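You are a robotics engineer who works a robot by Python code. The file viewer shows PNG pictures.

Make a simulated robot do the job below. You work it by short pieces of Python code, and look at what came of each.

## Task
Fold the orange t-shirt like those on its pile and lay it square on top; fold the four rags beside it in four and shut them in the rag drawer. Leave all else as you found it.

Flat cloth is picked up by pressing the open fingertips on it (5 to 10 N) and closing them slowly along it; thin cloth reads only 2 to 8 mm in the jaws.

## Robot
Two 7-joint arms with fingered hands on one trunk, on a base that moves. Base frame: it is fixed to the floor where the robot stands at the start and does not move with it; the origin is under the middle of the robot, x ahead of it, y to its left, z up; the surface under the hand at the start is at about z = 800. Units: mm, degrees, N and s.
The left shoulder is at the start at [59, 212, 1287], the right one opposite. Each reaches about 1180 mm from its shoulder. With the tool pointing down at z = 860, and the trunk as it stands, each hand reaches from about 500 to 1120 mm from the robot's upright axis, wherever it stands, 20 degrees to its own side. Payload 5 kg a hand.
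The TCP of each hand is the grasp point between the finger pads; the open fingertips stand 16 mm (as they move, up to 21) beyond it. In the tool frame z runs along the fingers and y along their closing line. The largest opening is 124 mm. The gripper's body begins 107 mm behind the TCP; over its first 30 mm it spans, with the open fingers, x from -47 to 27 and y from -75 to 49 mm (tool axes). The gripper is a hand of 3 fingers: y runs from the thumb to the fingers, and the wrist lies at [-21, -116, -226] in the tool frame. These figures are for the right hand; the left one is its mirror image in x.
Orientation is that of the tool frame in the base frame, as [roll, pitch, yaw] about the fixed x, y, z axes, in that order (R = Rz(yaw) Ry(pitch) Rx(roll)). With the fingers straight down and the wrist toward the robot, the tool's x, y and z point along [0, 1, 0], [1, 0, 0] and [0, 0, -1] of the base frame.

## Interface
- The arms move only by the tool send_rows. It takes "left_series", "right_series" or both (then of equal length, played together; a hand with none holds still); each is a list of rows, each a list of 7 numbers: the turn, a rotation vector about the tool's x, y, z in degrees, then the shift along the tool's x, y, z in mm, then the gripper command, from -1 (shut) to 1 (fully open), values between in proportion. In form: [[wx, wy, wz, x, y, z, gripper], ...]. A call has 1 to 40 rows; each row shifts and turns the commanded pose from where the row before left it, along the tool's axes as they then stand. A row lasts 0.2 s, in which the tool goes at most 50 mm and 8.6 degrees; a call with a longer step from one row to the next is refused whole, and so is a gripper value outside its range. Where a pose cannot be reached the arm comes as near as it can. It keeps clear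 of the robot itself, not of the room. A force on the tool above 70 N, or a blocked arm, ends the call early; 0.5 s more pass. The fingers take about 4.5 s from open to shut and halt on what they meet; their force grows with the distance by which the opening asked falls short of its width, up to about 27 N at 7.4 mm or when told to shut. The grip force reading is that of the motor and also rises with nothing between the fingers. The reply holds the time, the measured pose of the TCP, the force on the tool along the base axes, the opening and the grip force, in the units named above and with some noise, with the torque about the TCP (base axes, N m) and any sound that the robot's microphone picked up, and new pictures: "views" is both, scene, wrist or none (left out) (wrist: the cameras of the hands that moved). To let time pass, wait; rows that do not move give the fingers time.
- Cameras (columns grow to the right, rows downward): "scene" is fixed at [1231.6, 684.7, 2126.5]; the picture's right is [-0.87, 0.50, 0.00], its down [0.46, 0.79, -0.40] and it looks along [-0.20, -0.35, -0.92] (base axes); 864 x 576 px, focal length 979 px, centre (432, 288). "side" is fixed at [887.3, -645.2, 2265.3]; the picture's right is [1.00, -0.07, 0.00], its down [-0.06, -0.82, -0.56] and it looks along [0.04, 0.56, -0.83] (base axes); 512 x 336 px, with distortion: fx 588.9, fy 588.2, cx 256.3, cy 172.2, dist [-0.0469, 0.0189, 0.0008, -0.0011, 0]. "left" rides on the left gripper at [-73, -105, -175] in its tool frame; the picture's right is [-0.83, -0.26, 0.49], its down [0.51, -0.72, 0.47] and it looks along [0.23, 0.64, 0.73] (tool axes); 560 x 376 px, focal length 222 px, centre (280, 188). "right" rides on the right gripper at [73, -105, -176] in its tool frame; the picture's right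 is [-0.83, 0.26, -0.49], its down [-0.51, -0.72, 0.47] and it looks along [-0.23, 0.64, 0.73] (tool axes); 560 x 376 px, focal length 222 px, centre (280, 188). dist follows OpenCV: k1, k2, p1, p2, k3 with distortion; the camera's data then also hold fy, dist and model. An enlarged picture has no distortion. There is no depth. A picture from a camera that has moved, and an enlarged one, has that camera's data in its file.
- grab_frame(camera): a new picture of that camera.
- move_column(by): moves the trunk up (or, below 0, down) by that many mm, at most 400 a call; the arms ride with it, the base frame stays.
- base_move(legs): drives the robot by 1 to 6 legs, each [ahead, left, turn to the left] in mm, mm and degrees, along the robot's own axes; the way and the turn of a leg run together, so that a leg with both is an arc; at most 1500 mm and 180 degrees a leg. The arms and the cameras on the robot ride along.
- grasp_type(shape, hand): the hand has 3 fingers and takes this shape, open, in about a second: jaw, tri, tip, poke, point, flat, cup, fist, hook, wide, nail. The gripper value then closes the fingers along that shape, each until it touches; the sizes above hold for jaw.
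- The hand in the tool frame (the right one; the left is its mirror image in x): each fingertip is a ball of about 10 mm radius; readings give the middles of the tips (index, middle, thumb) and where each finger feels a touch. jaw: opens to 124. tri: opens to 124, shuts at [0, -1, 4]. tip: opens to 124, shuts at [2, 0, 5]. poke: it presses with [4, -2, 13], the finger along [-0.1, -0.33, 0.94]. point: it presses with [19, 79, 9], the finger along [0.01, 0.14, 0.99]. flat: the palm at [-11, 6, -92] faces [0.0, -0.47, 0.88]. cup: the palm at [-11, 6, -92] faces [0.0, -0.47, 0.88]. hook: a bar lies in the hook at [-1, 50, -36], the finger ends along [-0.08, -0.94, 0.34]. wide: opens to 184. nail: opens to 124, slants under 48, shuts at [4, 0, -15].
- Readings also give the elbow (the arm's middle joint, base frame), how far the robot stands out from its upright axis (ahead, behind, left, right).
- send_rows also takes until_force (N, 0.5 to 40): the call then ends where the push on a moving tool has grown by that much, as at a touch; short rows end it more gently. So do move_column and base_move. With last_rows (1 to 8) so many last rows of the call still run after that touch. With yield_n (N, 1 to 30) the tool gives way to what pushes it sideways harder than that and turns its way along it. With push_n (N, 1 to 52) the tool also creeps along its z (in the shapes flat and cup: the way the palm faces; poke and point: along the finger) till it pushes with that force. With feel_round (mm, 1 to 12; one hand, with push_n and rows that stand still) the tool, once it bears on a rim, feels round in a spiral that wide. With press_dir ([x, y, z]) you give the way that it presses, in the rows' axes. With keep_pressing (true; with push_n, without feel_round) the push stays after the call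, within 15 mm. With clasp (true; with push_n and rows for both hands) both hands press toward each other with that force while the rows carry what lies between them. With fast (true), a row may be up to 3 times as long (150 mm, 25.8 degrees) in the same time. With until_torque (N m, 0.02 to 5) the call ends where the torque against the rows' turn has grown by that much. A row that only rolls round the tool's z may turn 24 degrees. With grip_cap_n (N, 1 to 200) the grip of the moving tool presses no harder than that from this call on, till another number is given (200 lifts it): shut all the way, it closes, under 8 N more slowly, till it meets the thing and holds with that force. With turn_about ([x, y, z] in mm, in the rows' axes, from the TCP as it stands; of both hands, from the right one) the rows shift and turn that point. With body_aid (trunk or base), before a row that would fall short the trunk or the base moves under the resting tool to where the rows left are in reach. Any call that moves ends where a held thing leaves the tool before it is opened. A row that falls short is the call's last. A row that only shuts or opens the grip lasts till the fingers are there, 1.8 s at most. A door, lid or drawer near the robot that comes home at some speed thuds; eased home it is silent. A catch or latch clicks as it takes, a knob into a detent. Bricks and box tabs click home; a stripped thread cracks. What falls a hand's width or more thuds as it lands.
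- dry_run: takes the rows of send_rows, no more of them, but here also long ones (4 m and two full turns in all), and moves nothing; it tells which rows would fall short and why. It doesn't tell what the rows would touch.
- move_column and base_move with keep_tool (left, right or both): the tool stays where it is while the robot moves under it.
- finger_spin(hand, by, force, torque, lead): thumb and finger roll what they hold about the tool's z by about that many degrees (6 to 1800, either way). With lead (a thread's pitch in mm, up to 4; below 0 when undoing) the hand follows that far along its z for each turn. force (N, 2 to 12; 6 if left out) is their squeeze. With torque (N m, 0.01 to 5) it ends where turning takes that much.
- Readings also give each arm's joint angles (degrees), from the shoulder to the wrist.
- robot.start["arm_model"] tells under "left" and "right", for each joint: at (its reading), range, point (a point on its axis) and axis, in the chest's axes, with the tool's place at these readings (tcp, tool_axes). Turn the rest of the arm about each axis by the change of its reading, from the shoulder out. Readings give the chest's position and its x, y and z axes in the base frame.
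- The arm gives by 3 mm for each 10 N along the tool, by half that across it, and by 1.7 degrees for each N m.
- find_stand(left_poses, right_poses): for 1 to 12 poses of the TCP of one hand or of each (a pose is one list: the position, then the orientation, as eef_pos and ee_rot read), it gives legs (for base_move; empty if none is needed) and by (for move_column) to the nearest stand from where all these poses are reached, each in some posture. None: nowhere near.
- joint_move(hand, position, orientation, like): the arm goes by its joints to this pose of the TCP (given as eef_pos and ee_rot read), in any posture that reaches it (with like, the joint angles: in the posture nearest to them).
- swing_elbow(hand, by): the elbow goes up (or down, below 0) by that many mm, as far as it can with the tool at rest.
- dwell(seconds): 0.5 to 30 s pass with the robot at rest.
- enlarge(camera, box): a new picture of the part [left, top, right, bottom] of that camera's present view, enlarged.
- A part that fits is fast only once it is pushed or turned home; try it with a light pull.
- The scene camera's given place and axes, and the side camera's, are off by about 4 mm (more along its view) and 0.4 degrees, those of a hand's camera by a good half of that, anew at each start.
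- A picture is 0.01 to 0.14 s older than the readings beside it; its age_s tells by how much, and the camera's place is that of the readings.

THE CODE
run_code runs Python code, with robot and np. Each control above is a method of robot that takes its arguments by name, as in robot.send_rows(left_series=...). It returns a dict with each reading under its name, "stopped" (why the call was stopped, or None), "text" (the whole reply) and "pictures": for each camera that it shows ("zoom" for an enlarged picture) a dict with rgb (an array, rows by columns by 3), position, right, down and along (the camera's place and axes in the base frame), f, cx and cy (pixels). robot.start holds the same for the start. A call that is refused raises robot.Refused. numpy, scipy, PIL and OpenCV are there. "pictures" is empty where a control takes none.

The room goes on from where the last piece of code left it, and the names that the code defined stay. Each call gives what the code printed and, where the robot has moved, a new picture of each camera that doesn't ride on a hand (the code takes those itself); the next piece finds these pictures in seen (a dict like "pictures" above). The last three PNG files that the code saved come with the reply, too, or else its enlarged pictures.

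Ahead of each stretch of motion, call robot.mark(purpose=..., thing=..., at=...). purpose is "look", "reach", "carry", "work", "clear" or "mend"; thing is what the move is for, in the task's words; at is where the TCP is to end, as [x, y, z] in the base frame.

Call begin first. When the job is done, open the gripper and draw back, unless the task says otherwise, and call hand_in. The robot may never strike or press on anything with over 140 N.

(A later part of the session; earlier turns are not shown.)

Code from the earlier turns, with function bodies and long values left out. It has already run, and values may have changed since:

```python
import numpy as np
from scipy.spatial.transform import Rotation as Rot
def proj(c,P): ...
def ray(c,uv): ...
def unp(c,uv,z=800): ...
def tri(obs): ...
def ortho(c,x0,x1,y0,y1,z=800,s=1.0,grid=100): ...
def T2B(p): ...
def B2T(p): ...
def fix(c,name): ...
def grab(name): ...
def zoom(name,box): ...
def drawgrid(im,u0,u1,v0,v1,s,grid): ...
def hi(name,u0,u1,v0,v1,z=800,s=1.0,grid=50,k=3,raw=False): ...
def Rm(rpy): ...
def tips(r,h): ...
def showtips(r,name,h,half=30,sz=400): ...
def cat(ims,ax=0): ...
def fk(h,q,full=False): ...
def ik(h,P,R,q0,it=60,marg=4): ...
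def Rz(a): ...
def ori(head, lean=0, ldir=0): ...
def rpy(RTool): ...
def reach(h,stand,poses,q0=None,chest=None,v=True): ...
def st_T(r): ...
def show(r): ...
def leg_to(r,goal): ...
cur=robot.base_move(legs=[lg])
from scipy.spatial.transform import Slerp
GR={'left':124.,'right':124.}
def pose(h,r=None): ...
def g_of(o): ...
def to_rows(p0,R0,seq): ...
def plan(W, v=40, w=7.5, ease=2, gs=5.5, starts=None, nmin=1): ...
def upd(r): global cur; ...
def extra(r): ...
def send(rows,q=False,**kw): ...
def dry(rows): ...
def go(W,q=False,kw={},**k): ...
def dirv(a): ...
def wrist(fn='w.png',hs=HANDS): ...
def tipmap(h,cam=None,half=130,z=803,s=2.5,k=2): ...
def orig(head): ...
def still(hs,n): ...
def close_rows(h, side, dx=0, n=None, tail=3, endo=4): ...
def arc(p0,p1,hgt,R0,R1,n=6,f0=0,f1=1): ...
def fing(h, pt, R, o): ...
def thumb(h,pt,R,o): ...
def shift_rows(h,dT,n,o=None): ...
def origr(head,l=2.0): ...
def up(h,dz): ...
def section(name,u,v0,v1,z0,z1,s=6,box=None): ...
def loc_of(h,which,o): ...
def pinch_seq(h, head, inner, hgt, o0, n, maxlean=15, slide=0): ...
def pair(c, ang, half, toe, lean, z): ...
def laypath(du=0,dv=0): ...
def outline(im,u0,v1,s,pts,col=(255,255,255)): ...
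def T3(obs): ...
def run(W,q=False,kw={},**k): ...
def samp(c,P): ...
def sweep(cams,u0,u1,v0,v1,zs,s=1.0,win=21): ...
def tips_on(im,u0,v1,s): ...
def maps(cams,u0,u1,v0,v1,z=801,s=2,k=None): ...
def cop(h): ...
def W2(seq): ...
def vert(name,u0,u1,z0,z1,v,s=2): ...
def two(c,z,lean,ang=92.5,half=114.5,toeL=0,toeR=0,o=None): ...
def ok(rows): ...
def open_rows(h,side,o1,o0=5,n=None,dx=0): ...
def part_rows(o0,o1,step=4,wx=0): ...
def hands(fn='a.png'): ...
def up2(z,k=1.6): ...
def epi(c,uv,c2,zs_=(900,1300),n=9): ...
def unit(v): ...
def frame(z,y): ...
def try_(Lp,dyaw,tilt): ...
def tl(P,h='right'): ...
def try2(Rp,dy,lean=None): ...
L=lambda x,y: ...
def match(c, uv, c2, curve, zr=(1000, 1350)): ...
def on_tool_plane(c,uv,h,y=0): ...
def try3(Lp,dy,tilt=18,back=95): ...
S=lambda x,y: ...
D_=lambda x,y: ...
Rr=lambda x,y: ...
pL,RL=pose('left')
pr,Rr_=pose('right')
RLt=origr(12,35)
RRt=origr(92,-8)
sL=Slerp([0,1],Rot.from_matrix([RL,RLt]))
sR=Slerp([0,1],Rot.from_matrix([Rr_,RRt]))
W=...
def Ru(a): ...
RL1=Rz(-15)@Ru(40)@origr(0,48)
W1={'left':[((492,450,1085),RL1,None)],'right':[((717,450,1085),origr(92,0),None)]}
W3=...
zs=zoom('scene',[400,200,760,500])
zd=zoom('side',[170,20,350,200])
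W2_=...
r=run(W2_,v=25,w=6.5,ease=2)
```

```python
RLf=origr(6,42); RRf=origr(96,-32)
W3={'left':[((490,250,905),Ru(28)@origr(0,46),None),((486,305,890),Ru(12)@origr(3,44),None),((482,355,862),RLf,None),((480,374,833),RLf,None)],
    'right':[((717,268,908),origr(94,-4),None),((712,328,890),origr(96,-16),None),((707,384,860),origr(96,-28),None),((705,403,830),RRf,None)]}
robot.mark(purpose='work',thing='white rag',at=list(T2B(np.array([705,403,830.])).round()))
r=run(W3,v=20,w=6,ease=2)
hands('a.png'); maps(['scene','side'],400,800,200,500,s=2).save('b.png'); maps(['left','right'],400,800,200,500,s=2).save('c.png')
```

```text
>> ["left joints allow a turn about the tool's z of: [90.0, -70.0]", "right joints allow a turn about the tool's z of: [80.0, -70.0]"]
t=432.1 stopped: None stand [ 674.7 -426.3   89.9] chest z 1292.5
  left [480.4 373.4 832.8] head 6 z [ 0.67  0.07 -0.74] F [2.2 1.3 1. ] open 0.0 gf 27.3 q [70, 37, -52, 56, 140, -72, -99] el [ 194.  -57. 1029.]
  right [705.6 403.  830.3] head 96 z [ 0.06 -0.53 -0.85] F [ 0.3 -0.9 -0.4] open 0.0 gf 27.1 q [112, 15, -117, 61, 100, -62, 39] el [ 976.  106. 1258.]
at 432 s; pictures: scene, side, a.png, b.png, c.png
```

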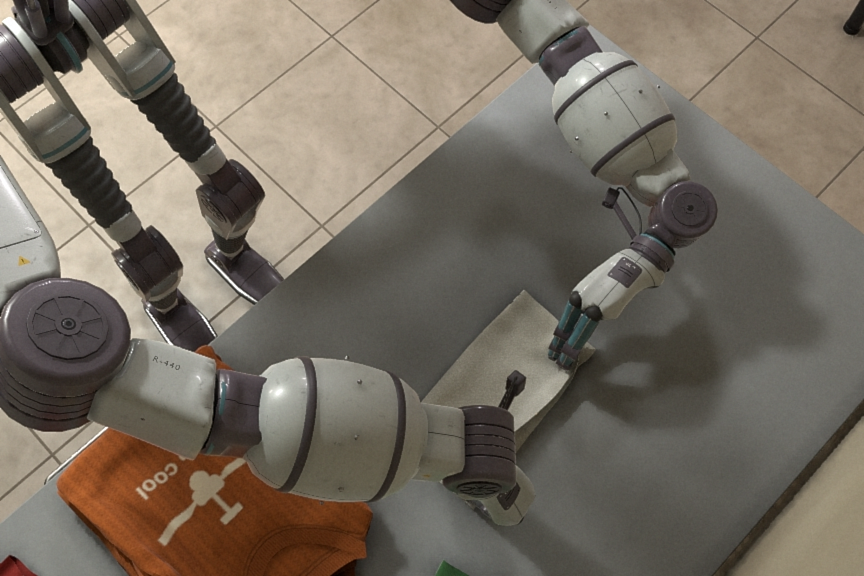

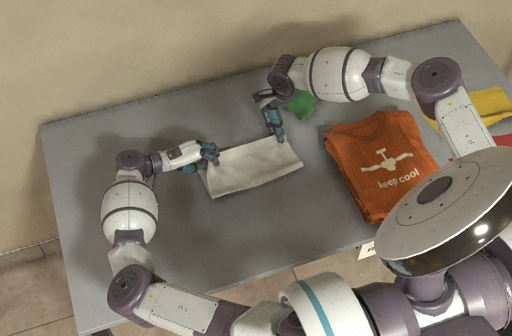

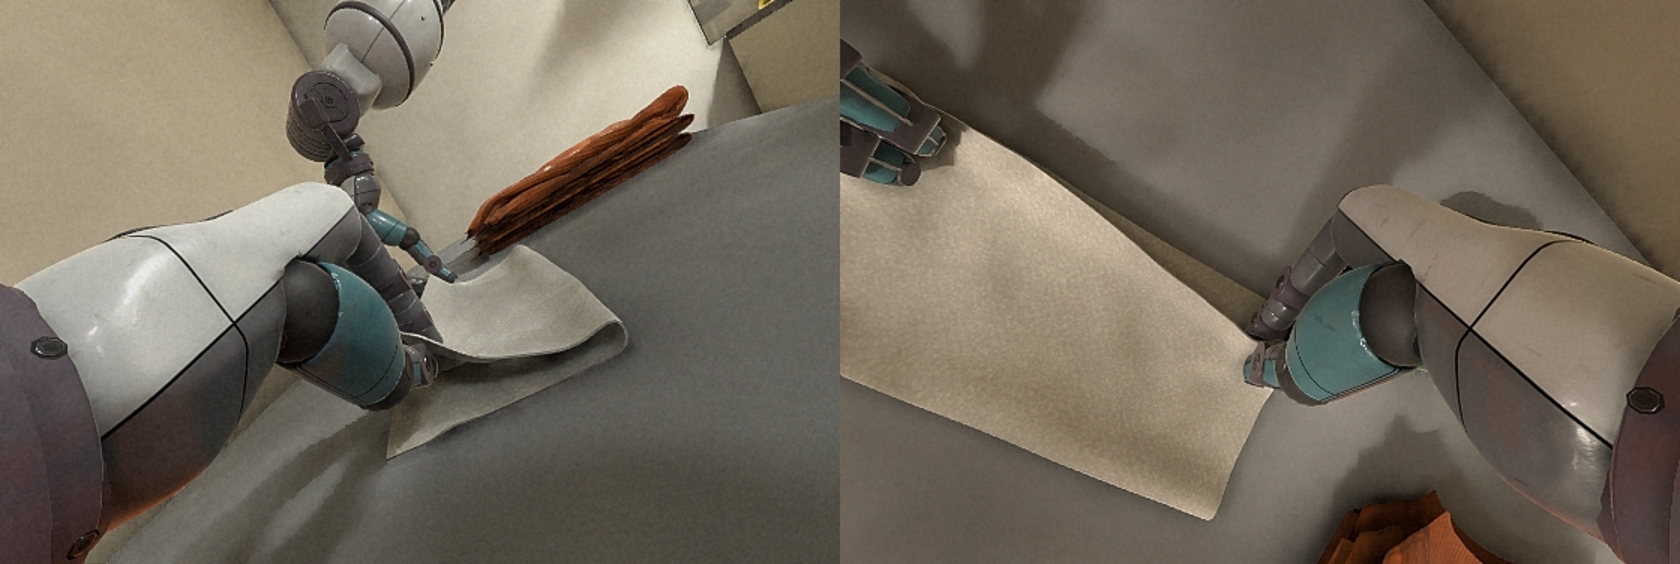

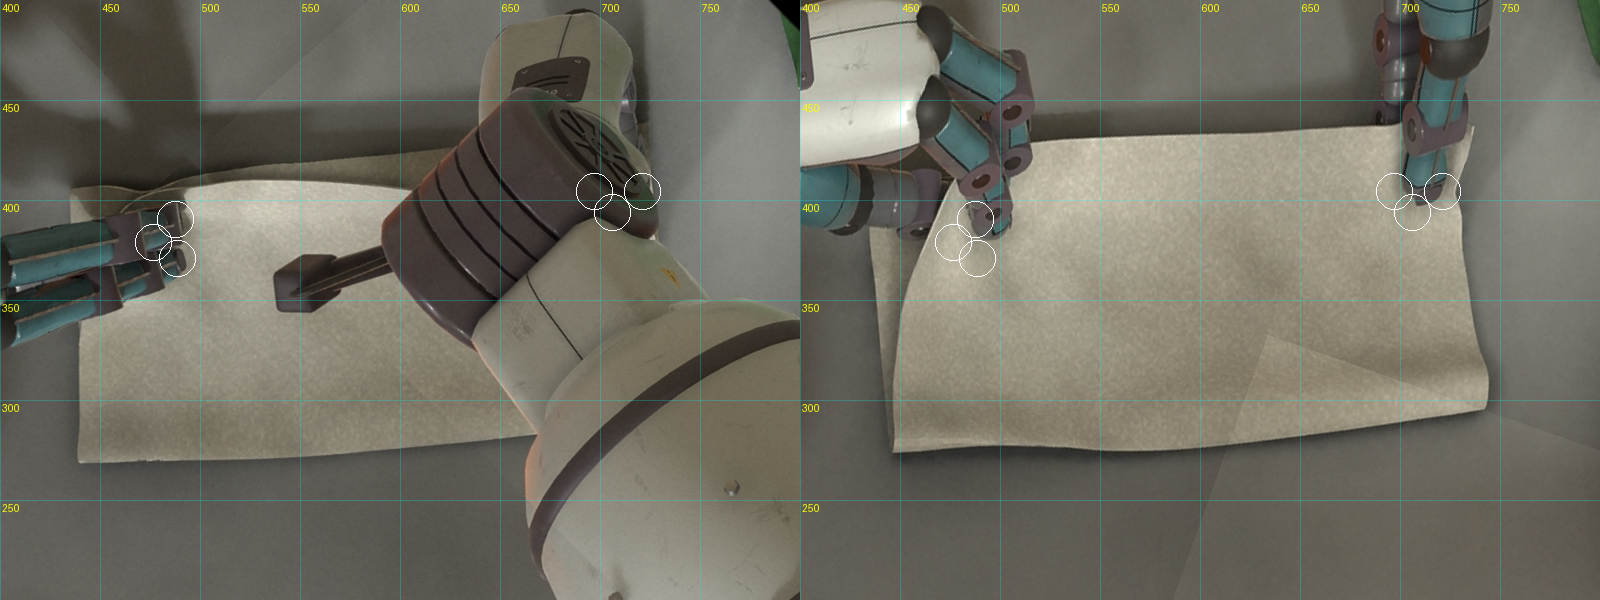

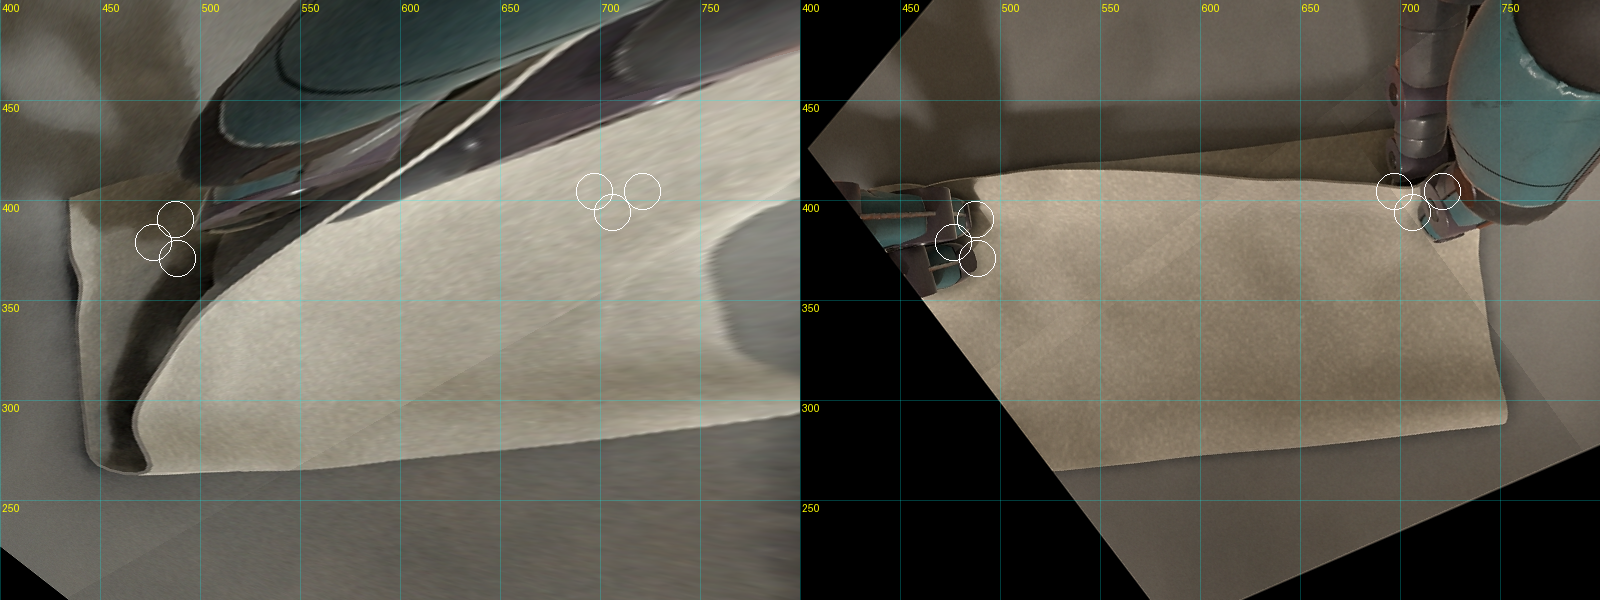

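```python
robot.mark(purpose='clear',thing='white rag',at=list(T2B(np.array([705,455,880.])).round()))
pL,RL=pose('left'); pr,Rr_=pose('right')
W={'left':[(pL+[-2,0,0],None,16),(pL+[-50,-2,2],None,24),(pL+[-55,0,55],origr(12,32),40)],
   'right':[(pr+[0,8,-1],None,16),(pr+[0,48,2],None,24),(pr+[10,52,60],origr(98,-20),40)]}
r=run(W,v=22,w=6,ease=1,q=True)
robot.mark(purpose='reach',thing='green rag',at=list(T2B(np.array([985,490,935.])).round()))
W={'left':[((520,400,935),origr(30,18),55),((690,470,935),origr(50,6),60)],'right':[((850,470,945),origr(105,-6),55),((985,490,935),origr(115,4),60)]}
r=run(W,v=38,w=7,ease=2)
hands('a.png'); maps(['left','right'],720,1020,400,680,s=3,z=810).save('b.png'); maps(['scene','side'],400,800,200,500,s=2).save('c.png')
```

```text
>> ["left joints allow a turn about the tool's z of: [100.0, -50.0]", "right joints allow a turn about the tool's z of: [80.0, -70.0]"]
  >> ["left joints allow a turn about the tool's z of: [80.0, -160.0]", "right joints allow a turn about the tool's z of: [0.0, -80.0]"]
t=437.9 stopped: None stand [ 674.7 -426.3   89.9] chest z 1293.3
  left [690.1 469.6 935.8] head 50 z [ 0.07  0.08 -0.99] F [0.4 0.2 0.1] open 59.0 gf 0.0 q [100, 28, -86, 77, 69, -44, 14] el [ 271.   67. 1188.]
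  right [984.6 490.7 934.9] head 115 z [-0.03  0.06 -1.  ] F [ 0.2 -0.7 -0.3] open 58.3 gf 0.1 q [116, 47, -112, 74, 97, -30, 1] el [1211.  -12. 1290.]
at 438 s; pictures: scene, side, a.png, b.png, c.png
```

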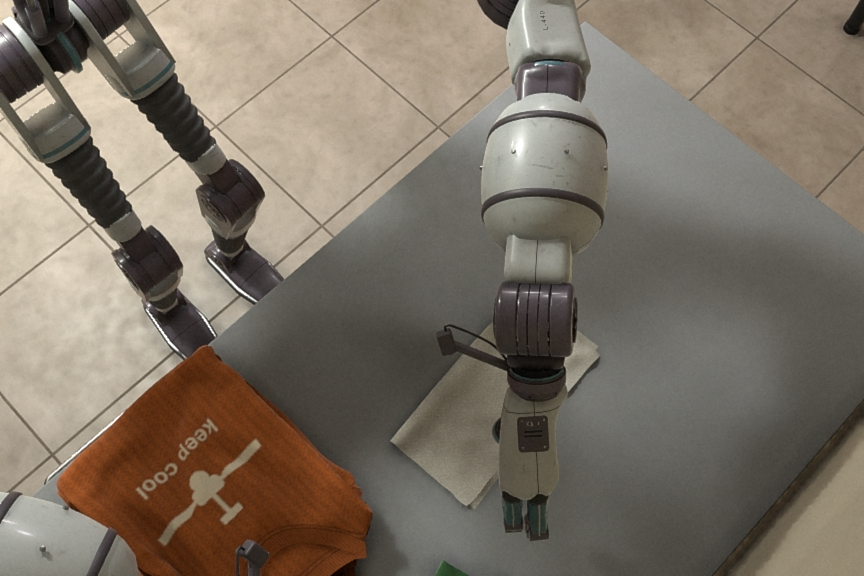

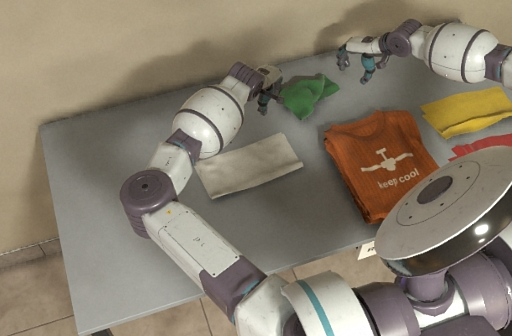

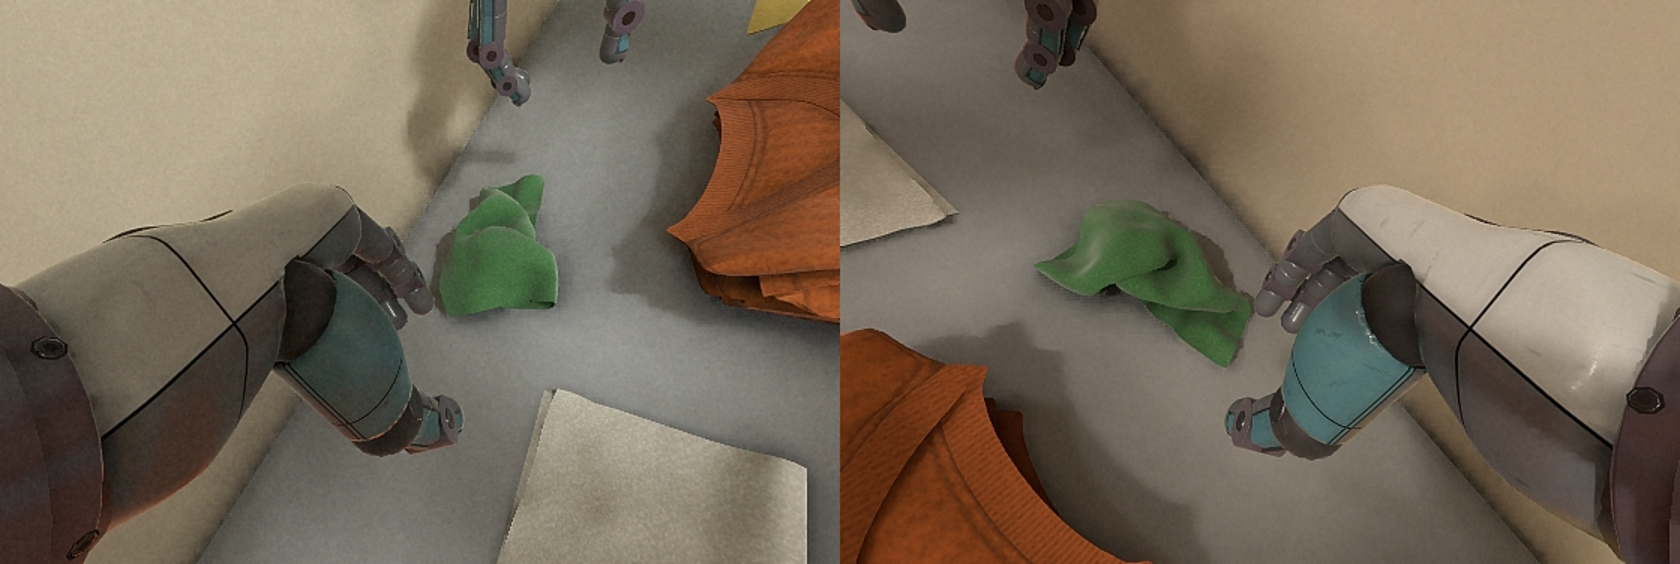

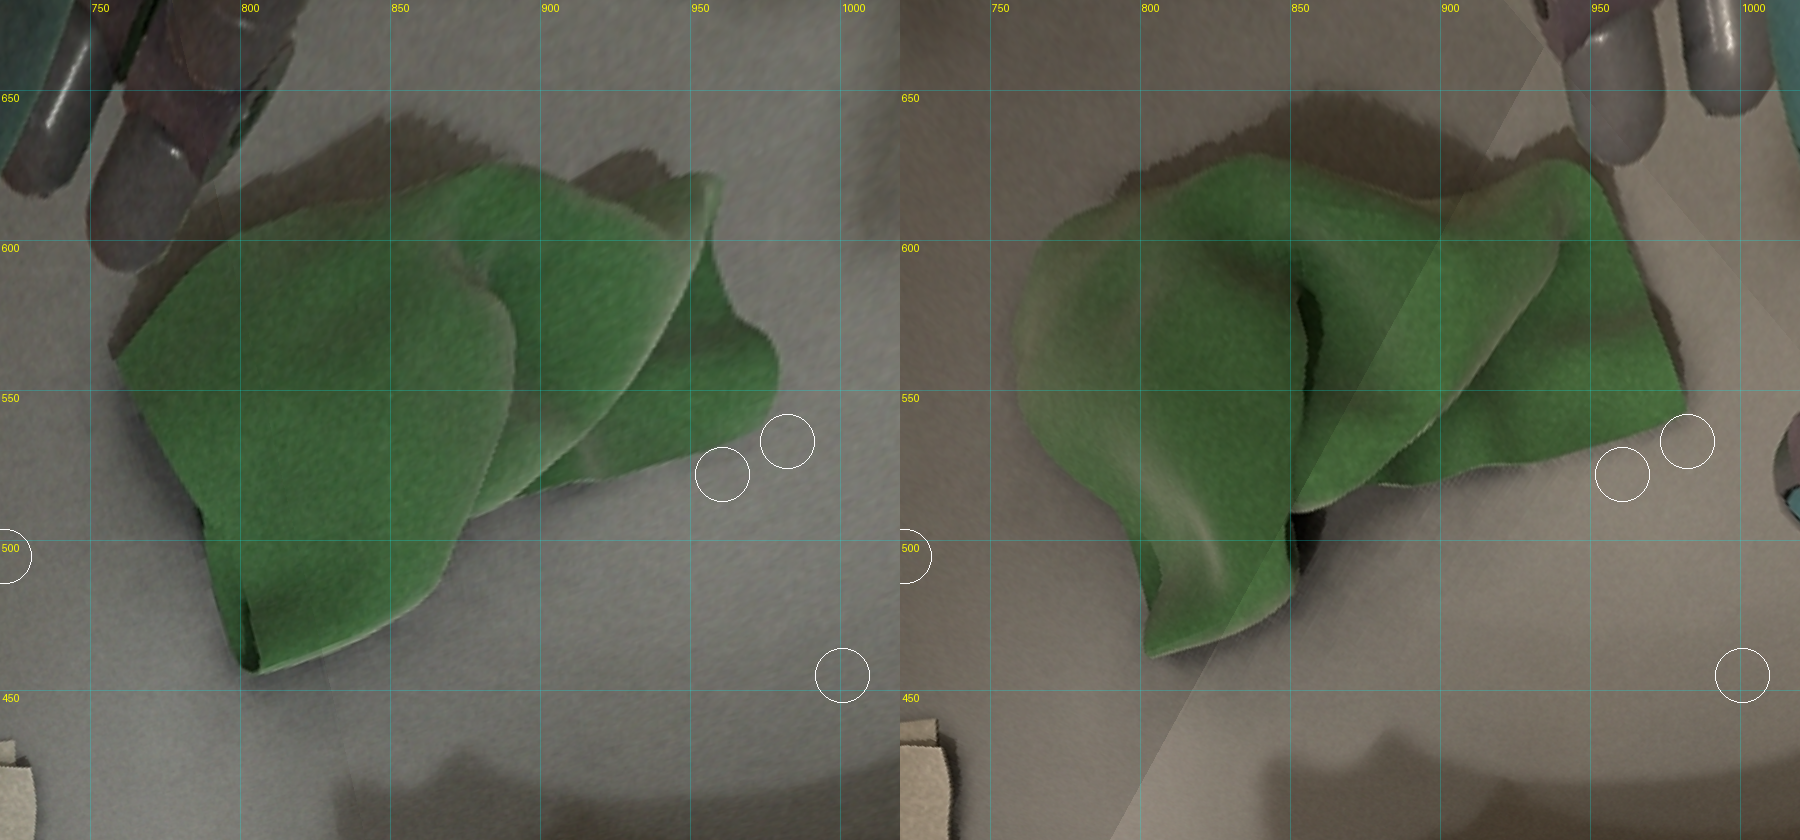

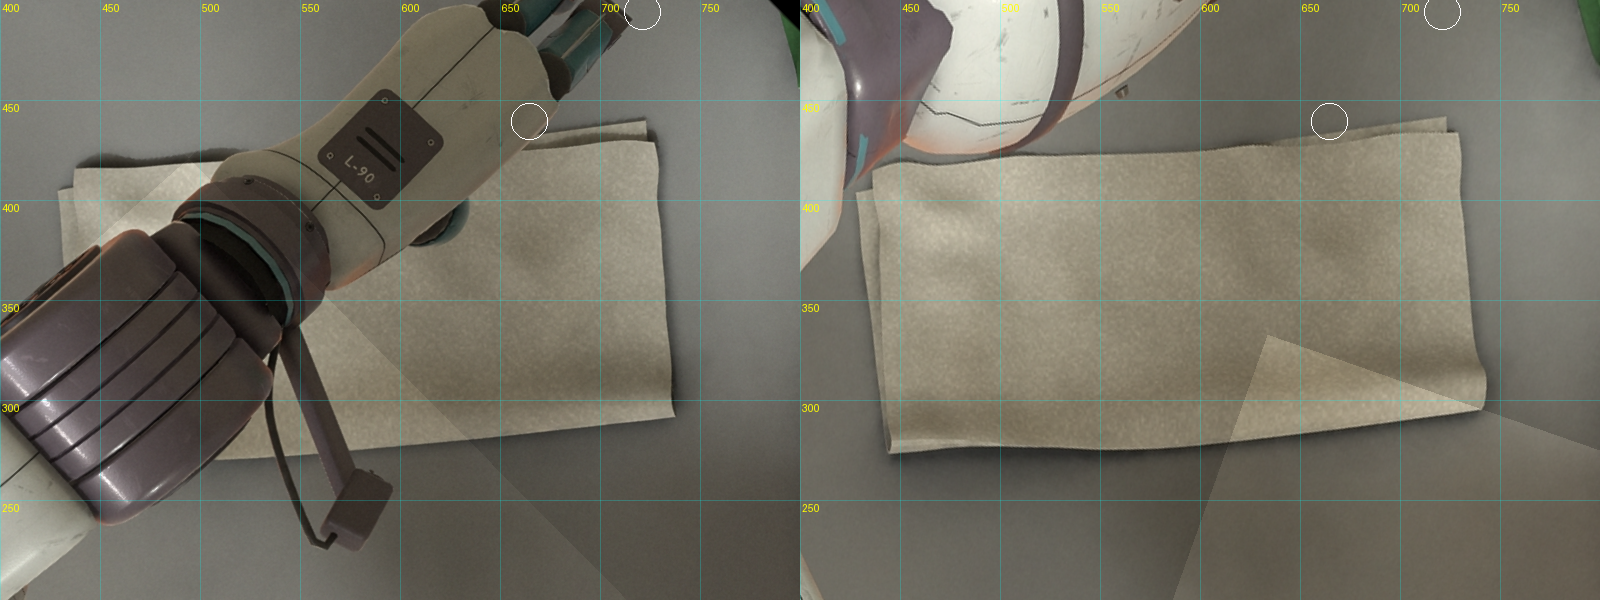

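```python
W={'right':[((965,530,905),origr(88,3),58),((945,563,866),origr(63,0.5),58)]}
W_={'right':W['right']+[((945,563,818),None,None)]}
print(ok(plan(W_,v=30)))
robot.mark(purpose='reach',thing='green rag',at=list(T2B(np.array([945,563,818.])).round()))
r=run(W,v=30,w=7)
hands(); cat([tipmap('right',half=100,z=805,s=3.5),tipmap('right','left',half=100,z=805,s=3.5)],1).save('b.png')
```

```text
(True, 'every row is in reach')
  >> ["right joints allow a turn about the tool's z of: [60.0, -80.0]"]
t=440.3 stopped: None stand [ 674.7 -426.3   89.9] chest z 1293.0
  left [690.4 469.4 935.6] head 50 z [ 0.06  0.08 -0.99] F [0.2 0.6 0.4] open 59.0 gf 0.1 q [100, 28, -86, 77, 69, -44, 14] el [ 271.   67. 1188.]
  right [944.3 562.2 865.3] head 63 z [-0.    0.01 -1.  ] F [ 0.3 -0.6 -0.4] open 58.3 gf 0.1 q [113, 27, -120, 59, 66, -49, 79] el [1073.   76. 1270.]
at 440 s; pictures: scene, side, a.png, b.png
```

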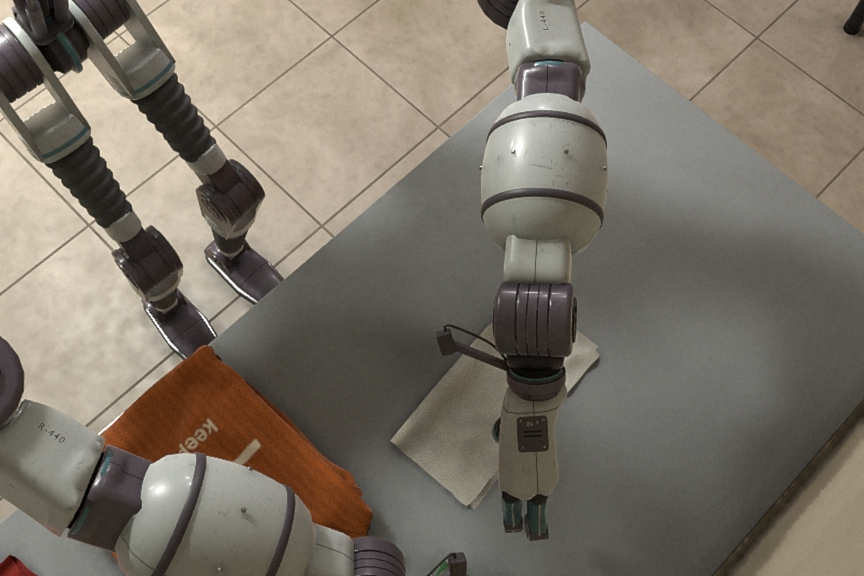

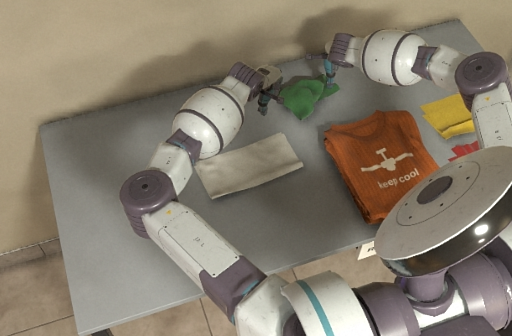

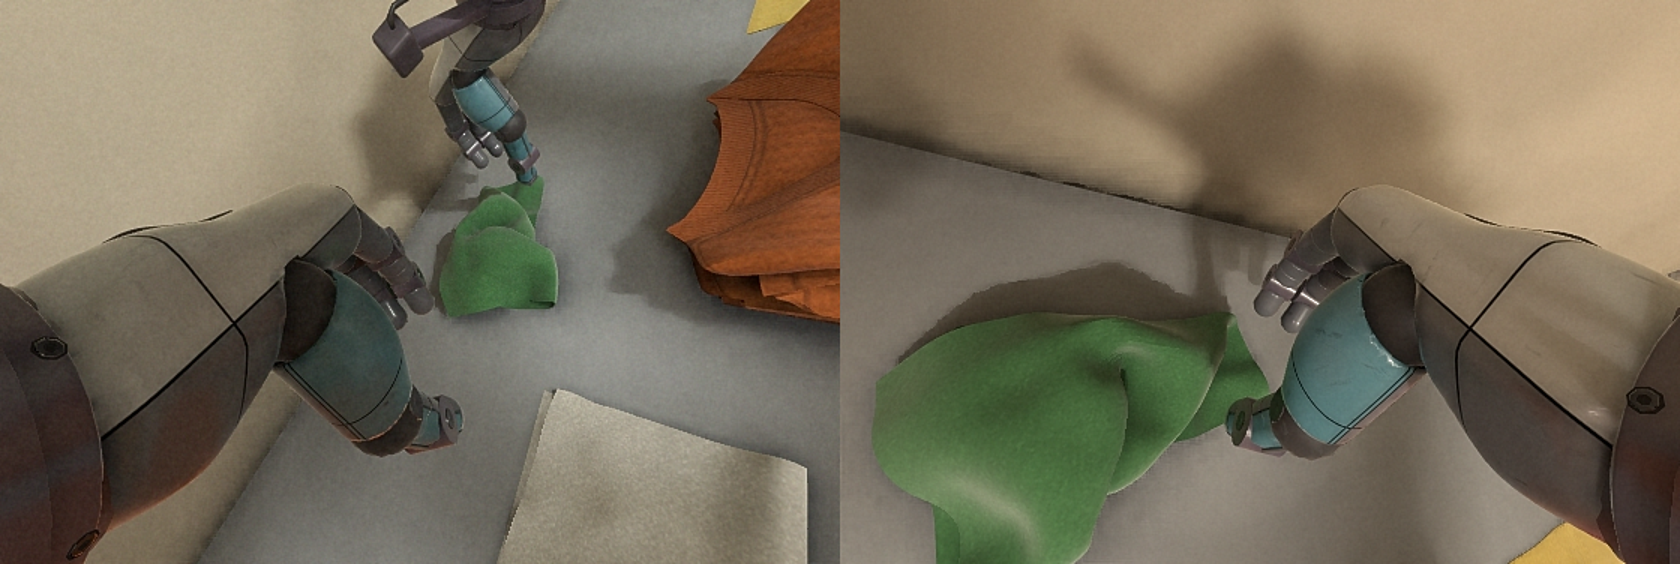

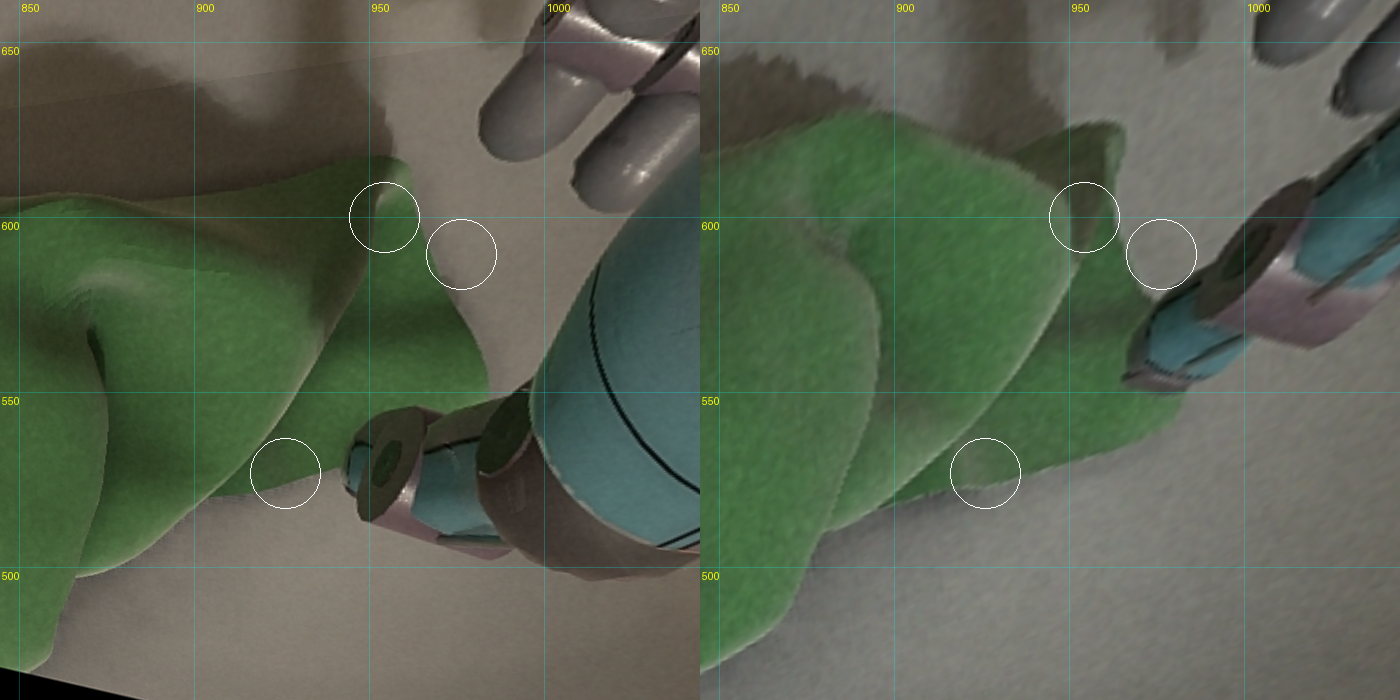

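```python
r=run({'right':[((949,566,842),origr(67,0.5),56),((949,566,821),origr(67,0.5),56)]},v=12,ease=1,q=True)
robot.mark(purpose='work',thing='green rag',at=list(T2B(np.array([949,566,818.])).round()))
r=send({'right':still(['right'],3)['right']+close_rows('right',0)},push_n=7); GR['right']=0
print(cur['right_fingertips'])
zr=zoom('right',[150,140,350,320]); zl=zoom('left',[280,70,400,200]); zd=zoom('side',[290,55,360,115])
cat([up2(zr,1.6),up2(zl,1.6)],1).save('a.png'); up2(zd,1.6).save('b.png')
```

```text
>> ["right joints allow a turn about the tool's z of: [50.0, -30.0]"]
  >> ['left_mean force: [0.34, 0.49, 0.13]', 'right_mean force: [0.98, -0.03, 6.57]', 'right_touch: [[13.2, 12.4, 16.4], -, -]', "right joints allow a turn about the tool's z of: [50.0, -30.0]"]
t=449.7 stopped: None stand [ 674.7 -426.3   89.9] chest z 1293.3
  left [689.8 468.9 936.6] head 50 z [ 0.07  0.08 -0.99] F [0.6 0.4 0. ] open 59.0 gf 0.1 q [100, 28, -86, 77, 69, -44, 14] el [ 271.   67. 1188.]
  right [948.9 567.  818.8] head 67 z [ 0.    0.02 -1.  ] F [-0.2 -0.   7. ] open 3.7 gf 26.7 q [109, 26, -120, 55, 64, -43, 76] el [1064.   78. 1238.]
[[7.6, 13.0, 3.7], [-15.2, 4.4, 0.7], [-1.7, -4.2, 1.1]]
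at 450 s; pictures: scene, side, a.png, b.png
```

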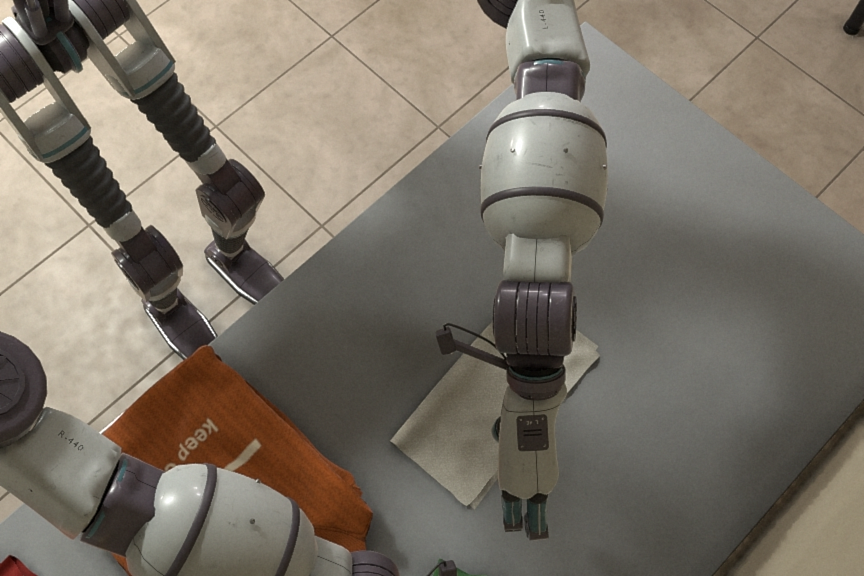

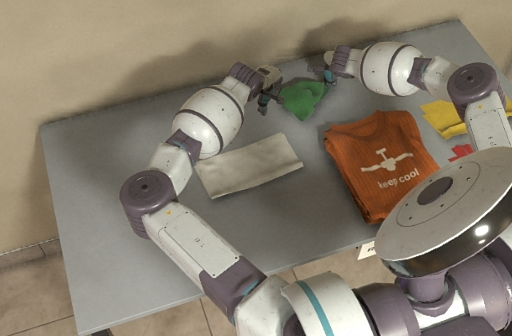

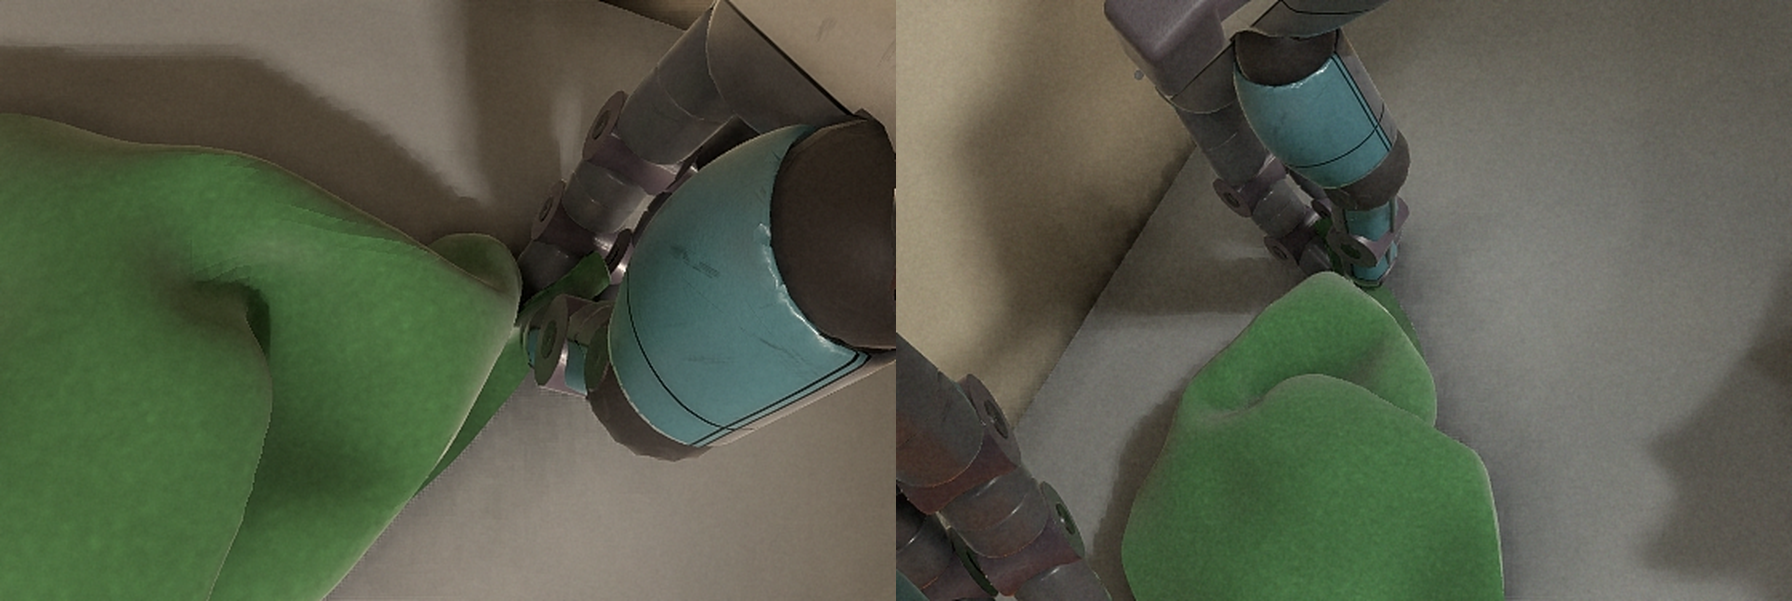

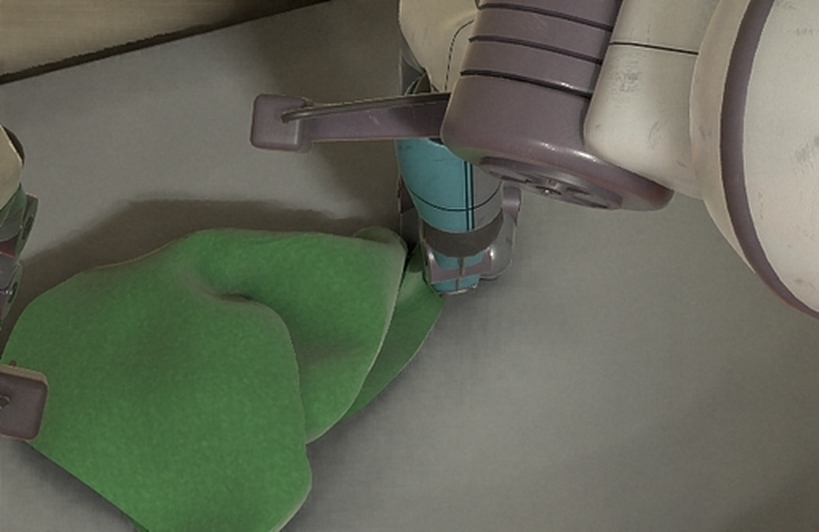

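```python
def roll(R,a): return R@Rot.from_euler('z',a,degrees=True).as_matrix()
pr,Rr_=pose('right'); Rh=Rz(40)@roll(origr(90,68),-62); print(Rh.round(2))
sR=Slerp([0,1],Rot.from_matrix([Rr_,Rh]))
W={'right':[((947,566,850),None,None),((915,560,1010),sR(0.2).as_matrix(),None),((860,520,1240),sR(0.6).as_matrix(),None),((670,310,1340),Rh,None)],
   'left':[((680,462,945),None,None),((600,420,1000),origr(48,18),None),((480,360,1080),origr(45,35),None),((400,320,1130),origr(40,52),50)]}
robot.mark(purpose='carry',thing='green rag',at=list(T2B(np.array([670,310,1340.])).round()))
r=run(W,v=36,w=6.5,ease=4)
```

```text
[[-0.15 -0.79 -0.6 ]
 [-0.56 -0.43  0.71]
 [-0.82  0.44 -0.37]]
  >> ["left joints allow a turn about the tool's z of: [150.0, -20.0]", "right joints allow a turn about the tool's z of: [180.0, -230.0]"]
t=455.6 stopped: None stand [ 674.7 -426.3   89.9] chest z 1291.8
  left [ 400.2  321.2 1129.1] head 41 z [ 0.6   0.51 -0.62] F [2.4 1.3 2.3] open 48.4 gf 0.0 q [53, 66, -29, 106, 139, -25, -66] el [  29. -230. 1120.]
  right [ 668.7  312.9 1335.9] head -151 z [-0.6   0.7  -0.38] F [ 0.4 -0.8 -0.9] open 3.1 gf 27.2 q [134, 52, -103, 110, 8, 17, 40] el [1243.  -62. 1390.]
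at 456 s; pictures: scene, side
```

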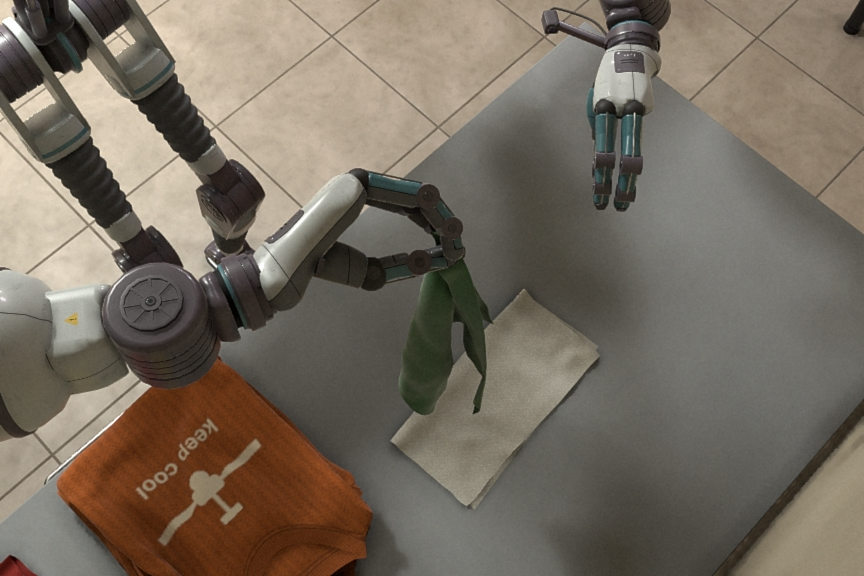

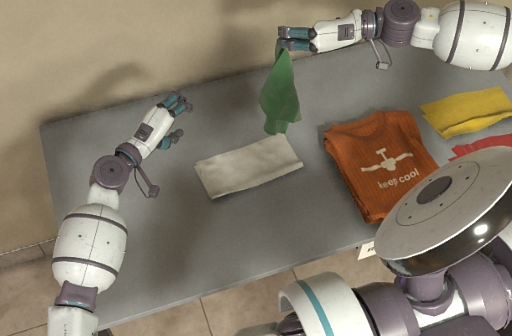

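```python
hands('b.png'); zs=zoom('scene',[330,150,690,450]); zd=zoom('side',[170,0,350,190]); cat([up2(zs,1.05),up2(zd,1.7)],1).save('a.png')
```

```text
at 457 s; pictures: b.png, a.png
```

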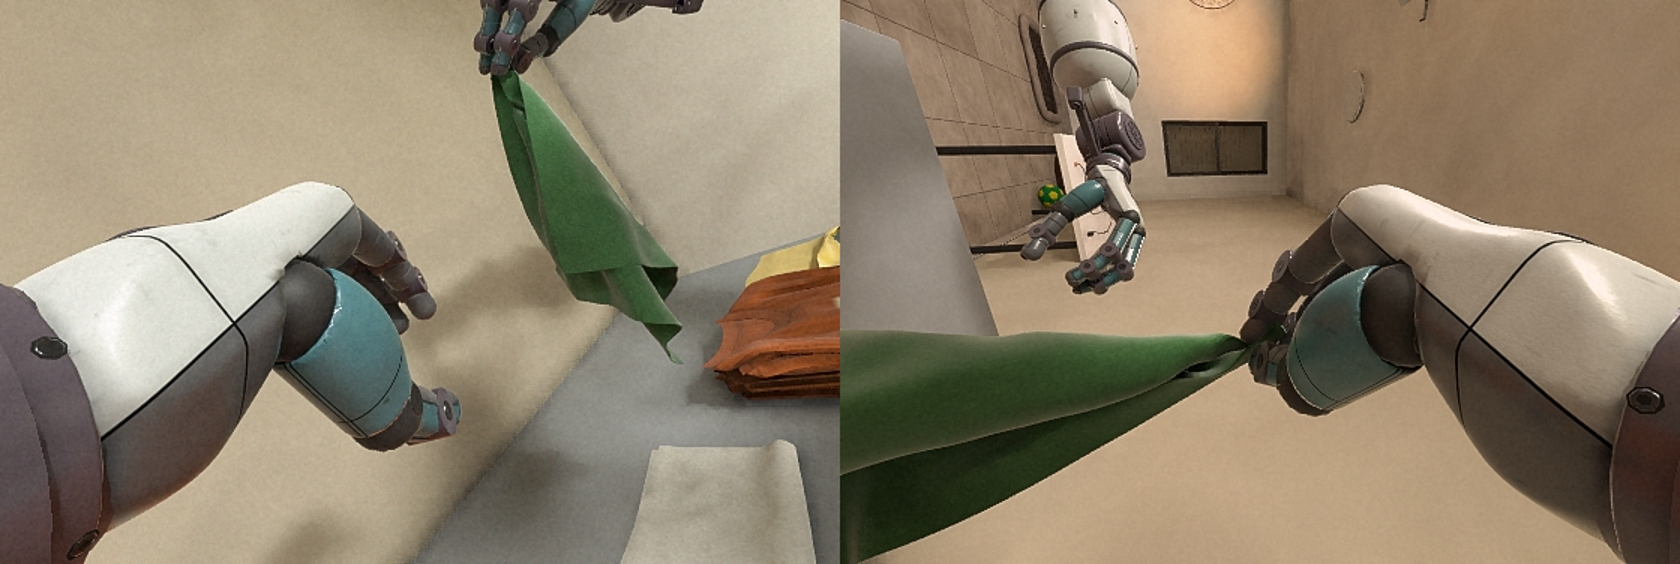

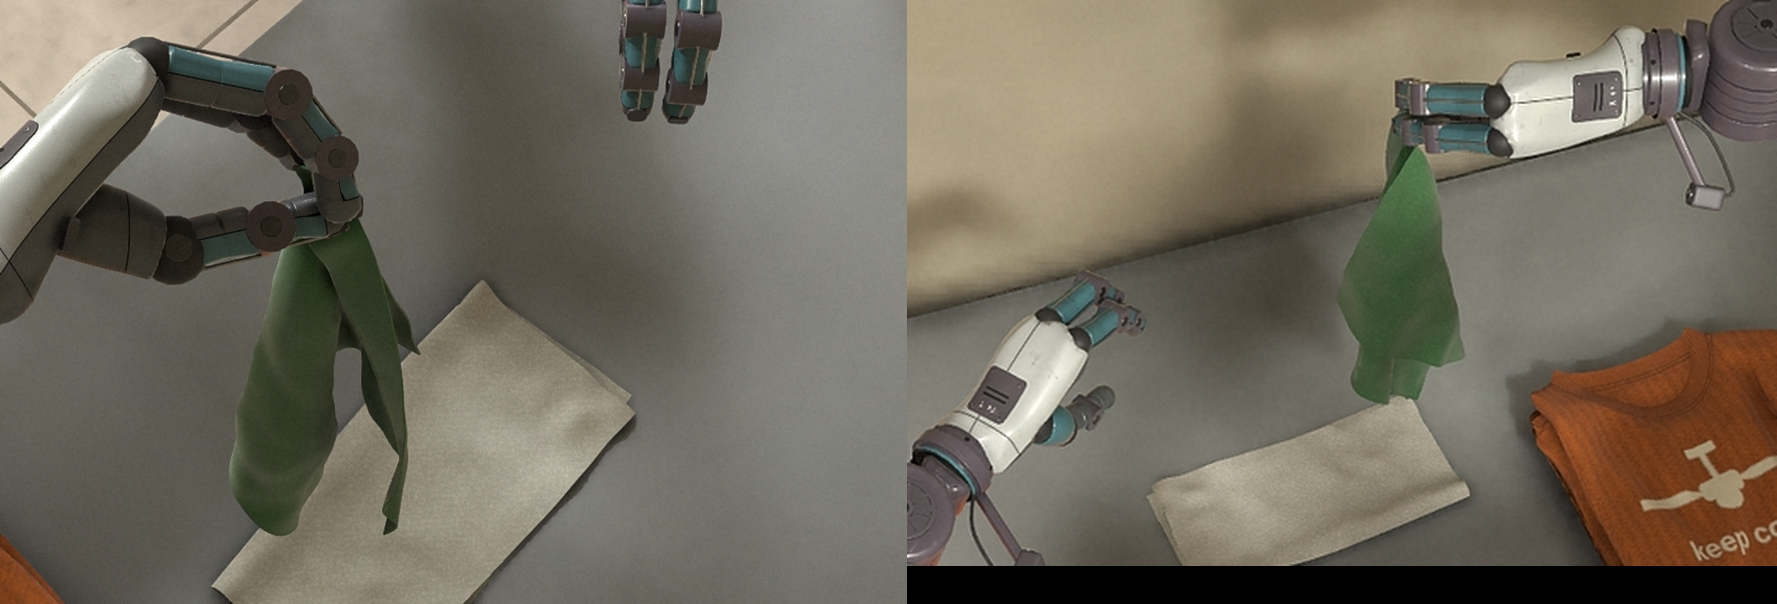

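```python
zs=zoom('scene',[370,255,550,425]); zd=zoom('side',[245,45,315,145]); zl=zoom('left',[300,35,480,250])
cat([up2(zs,1.1),up2(zd,1.7)],1).save('a.png'); up2(zl,2.2).save('b.png')
zl2=zoom('left',[360,160,470,250]); up2(zl2,2).save('c.png')
```

```text
at 457 s; pictures: a.png, b.png, c.png
```

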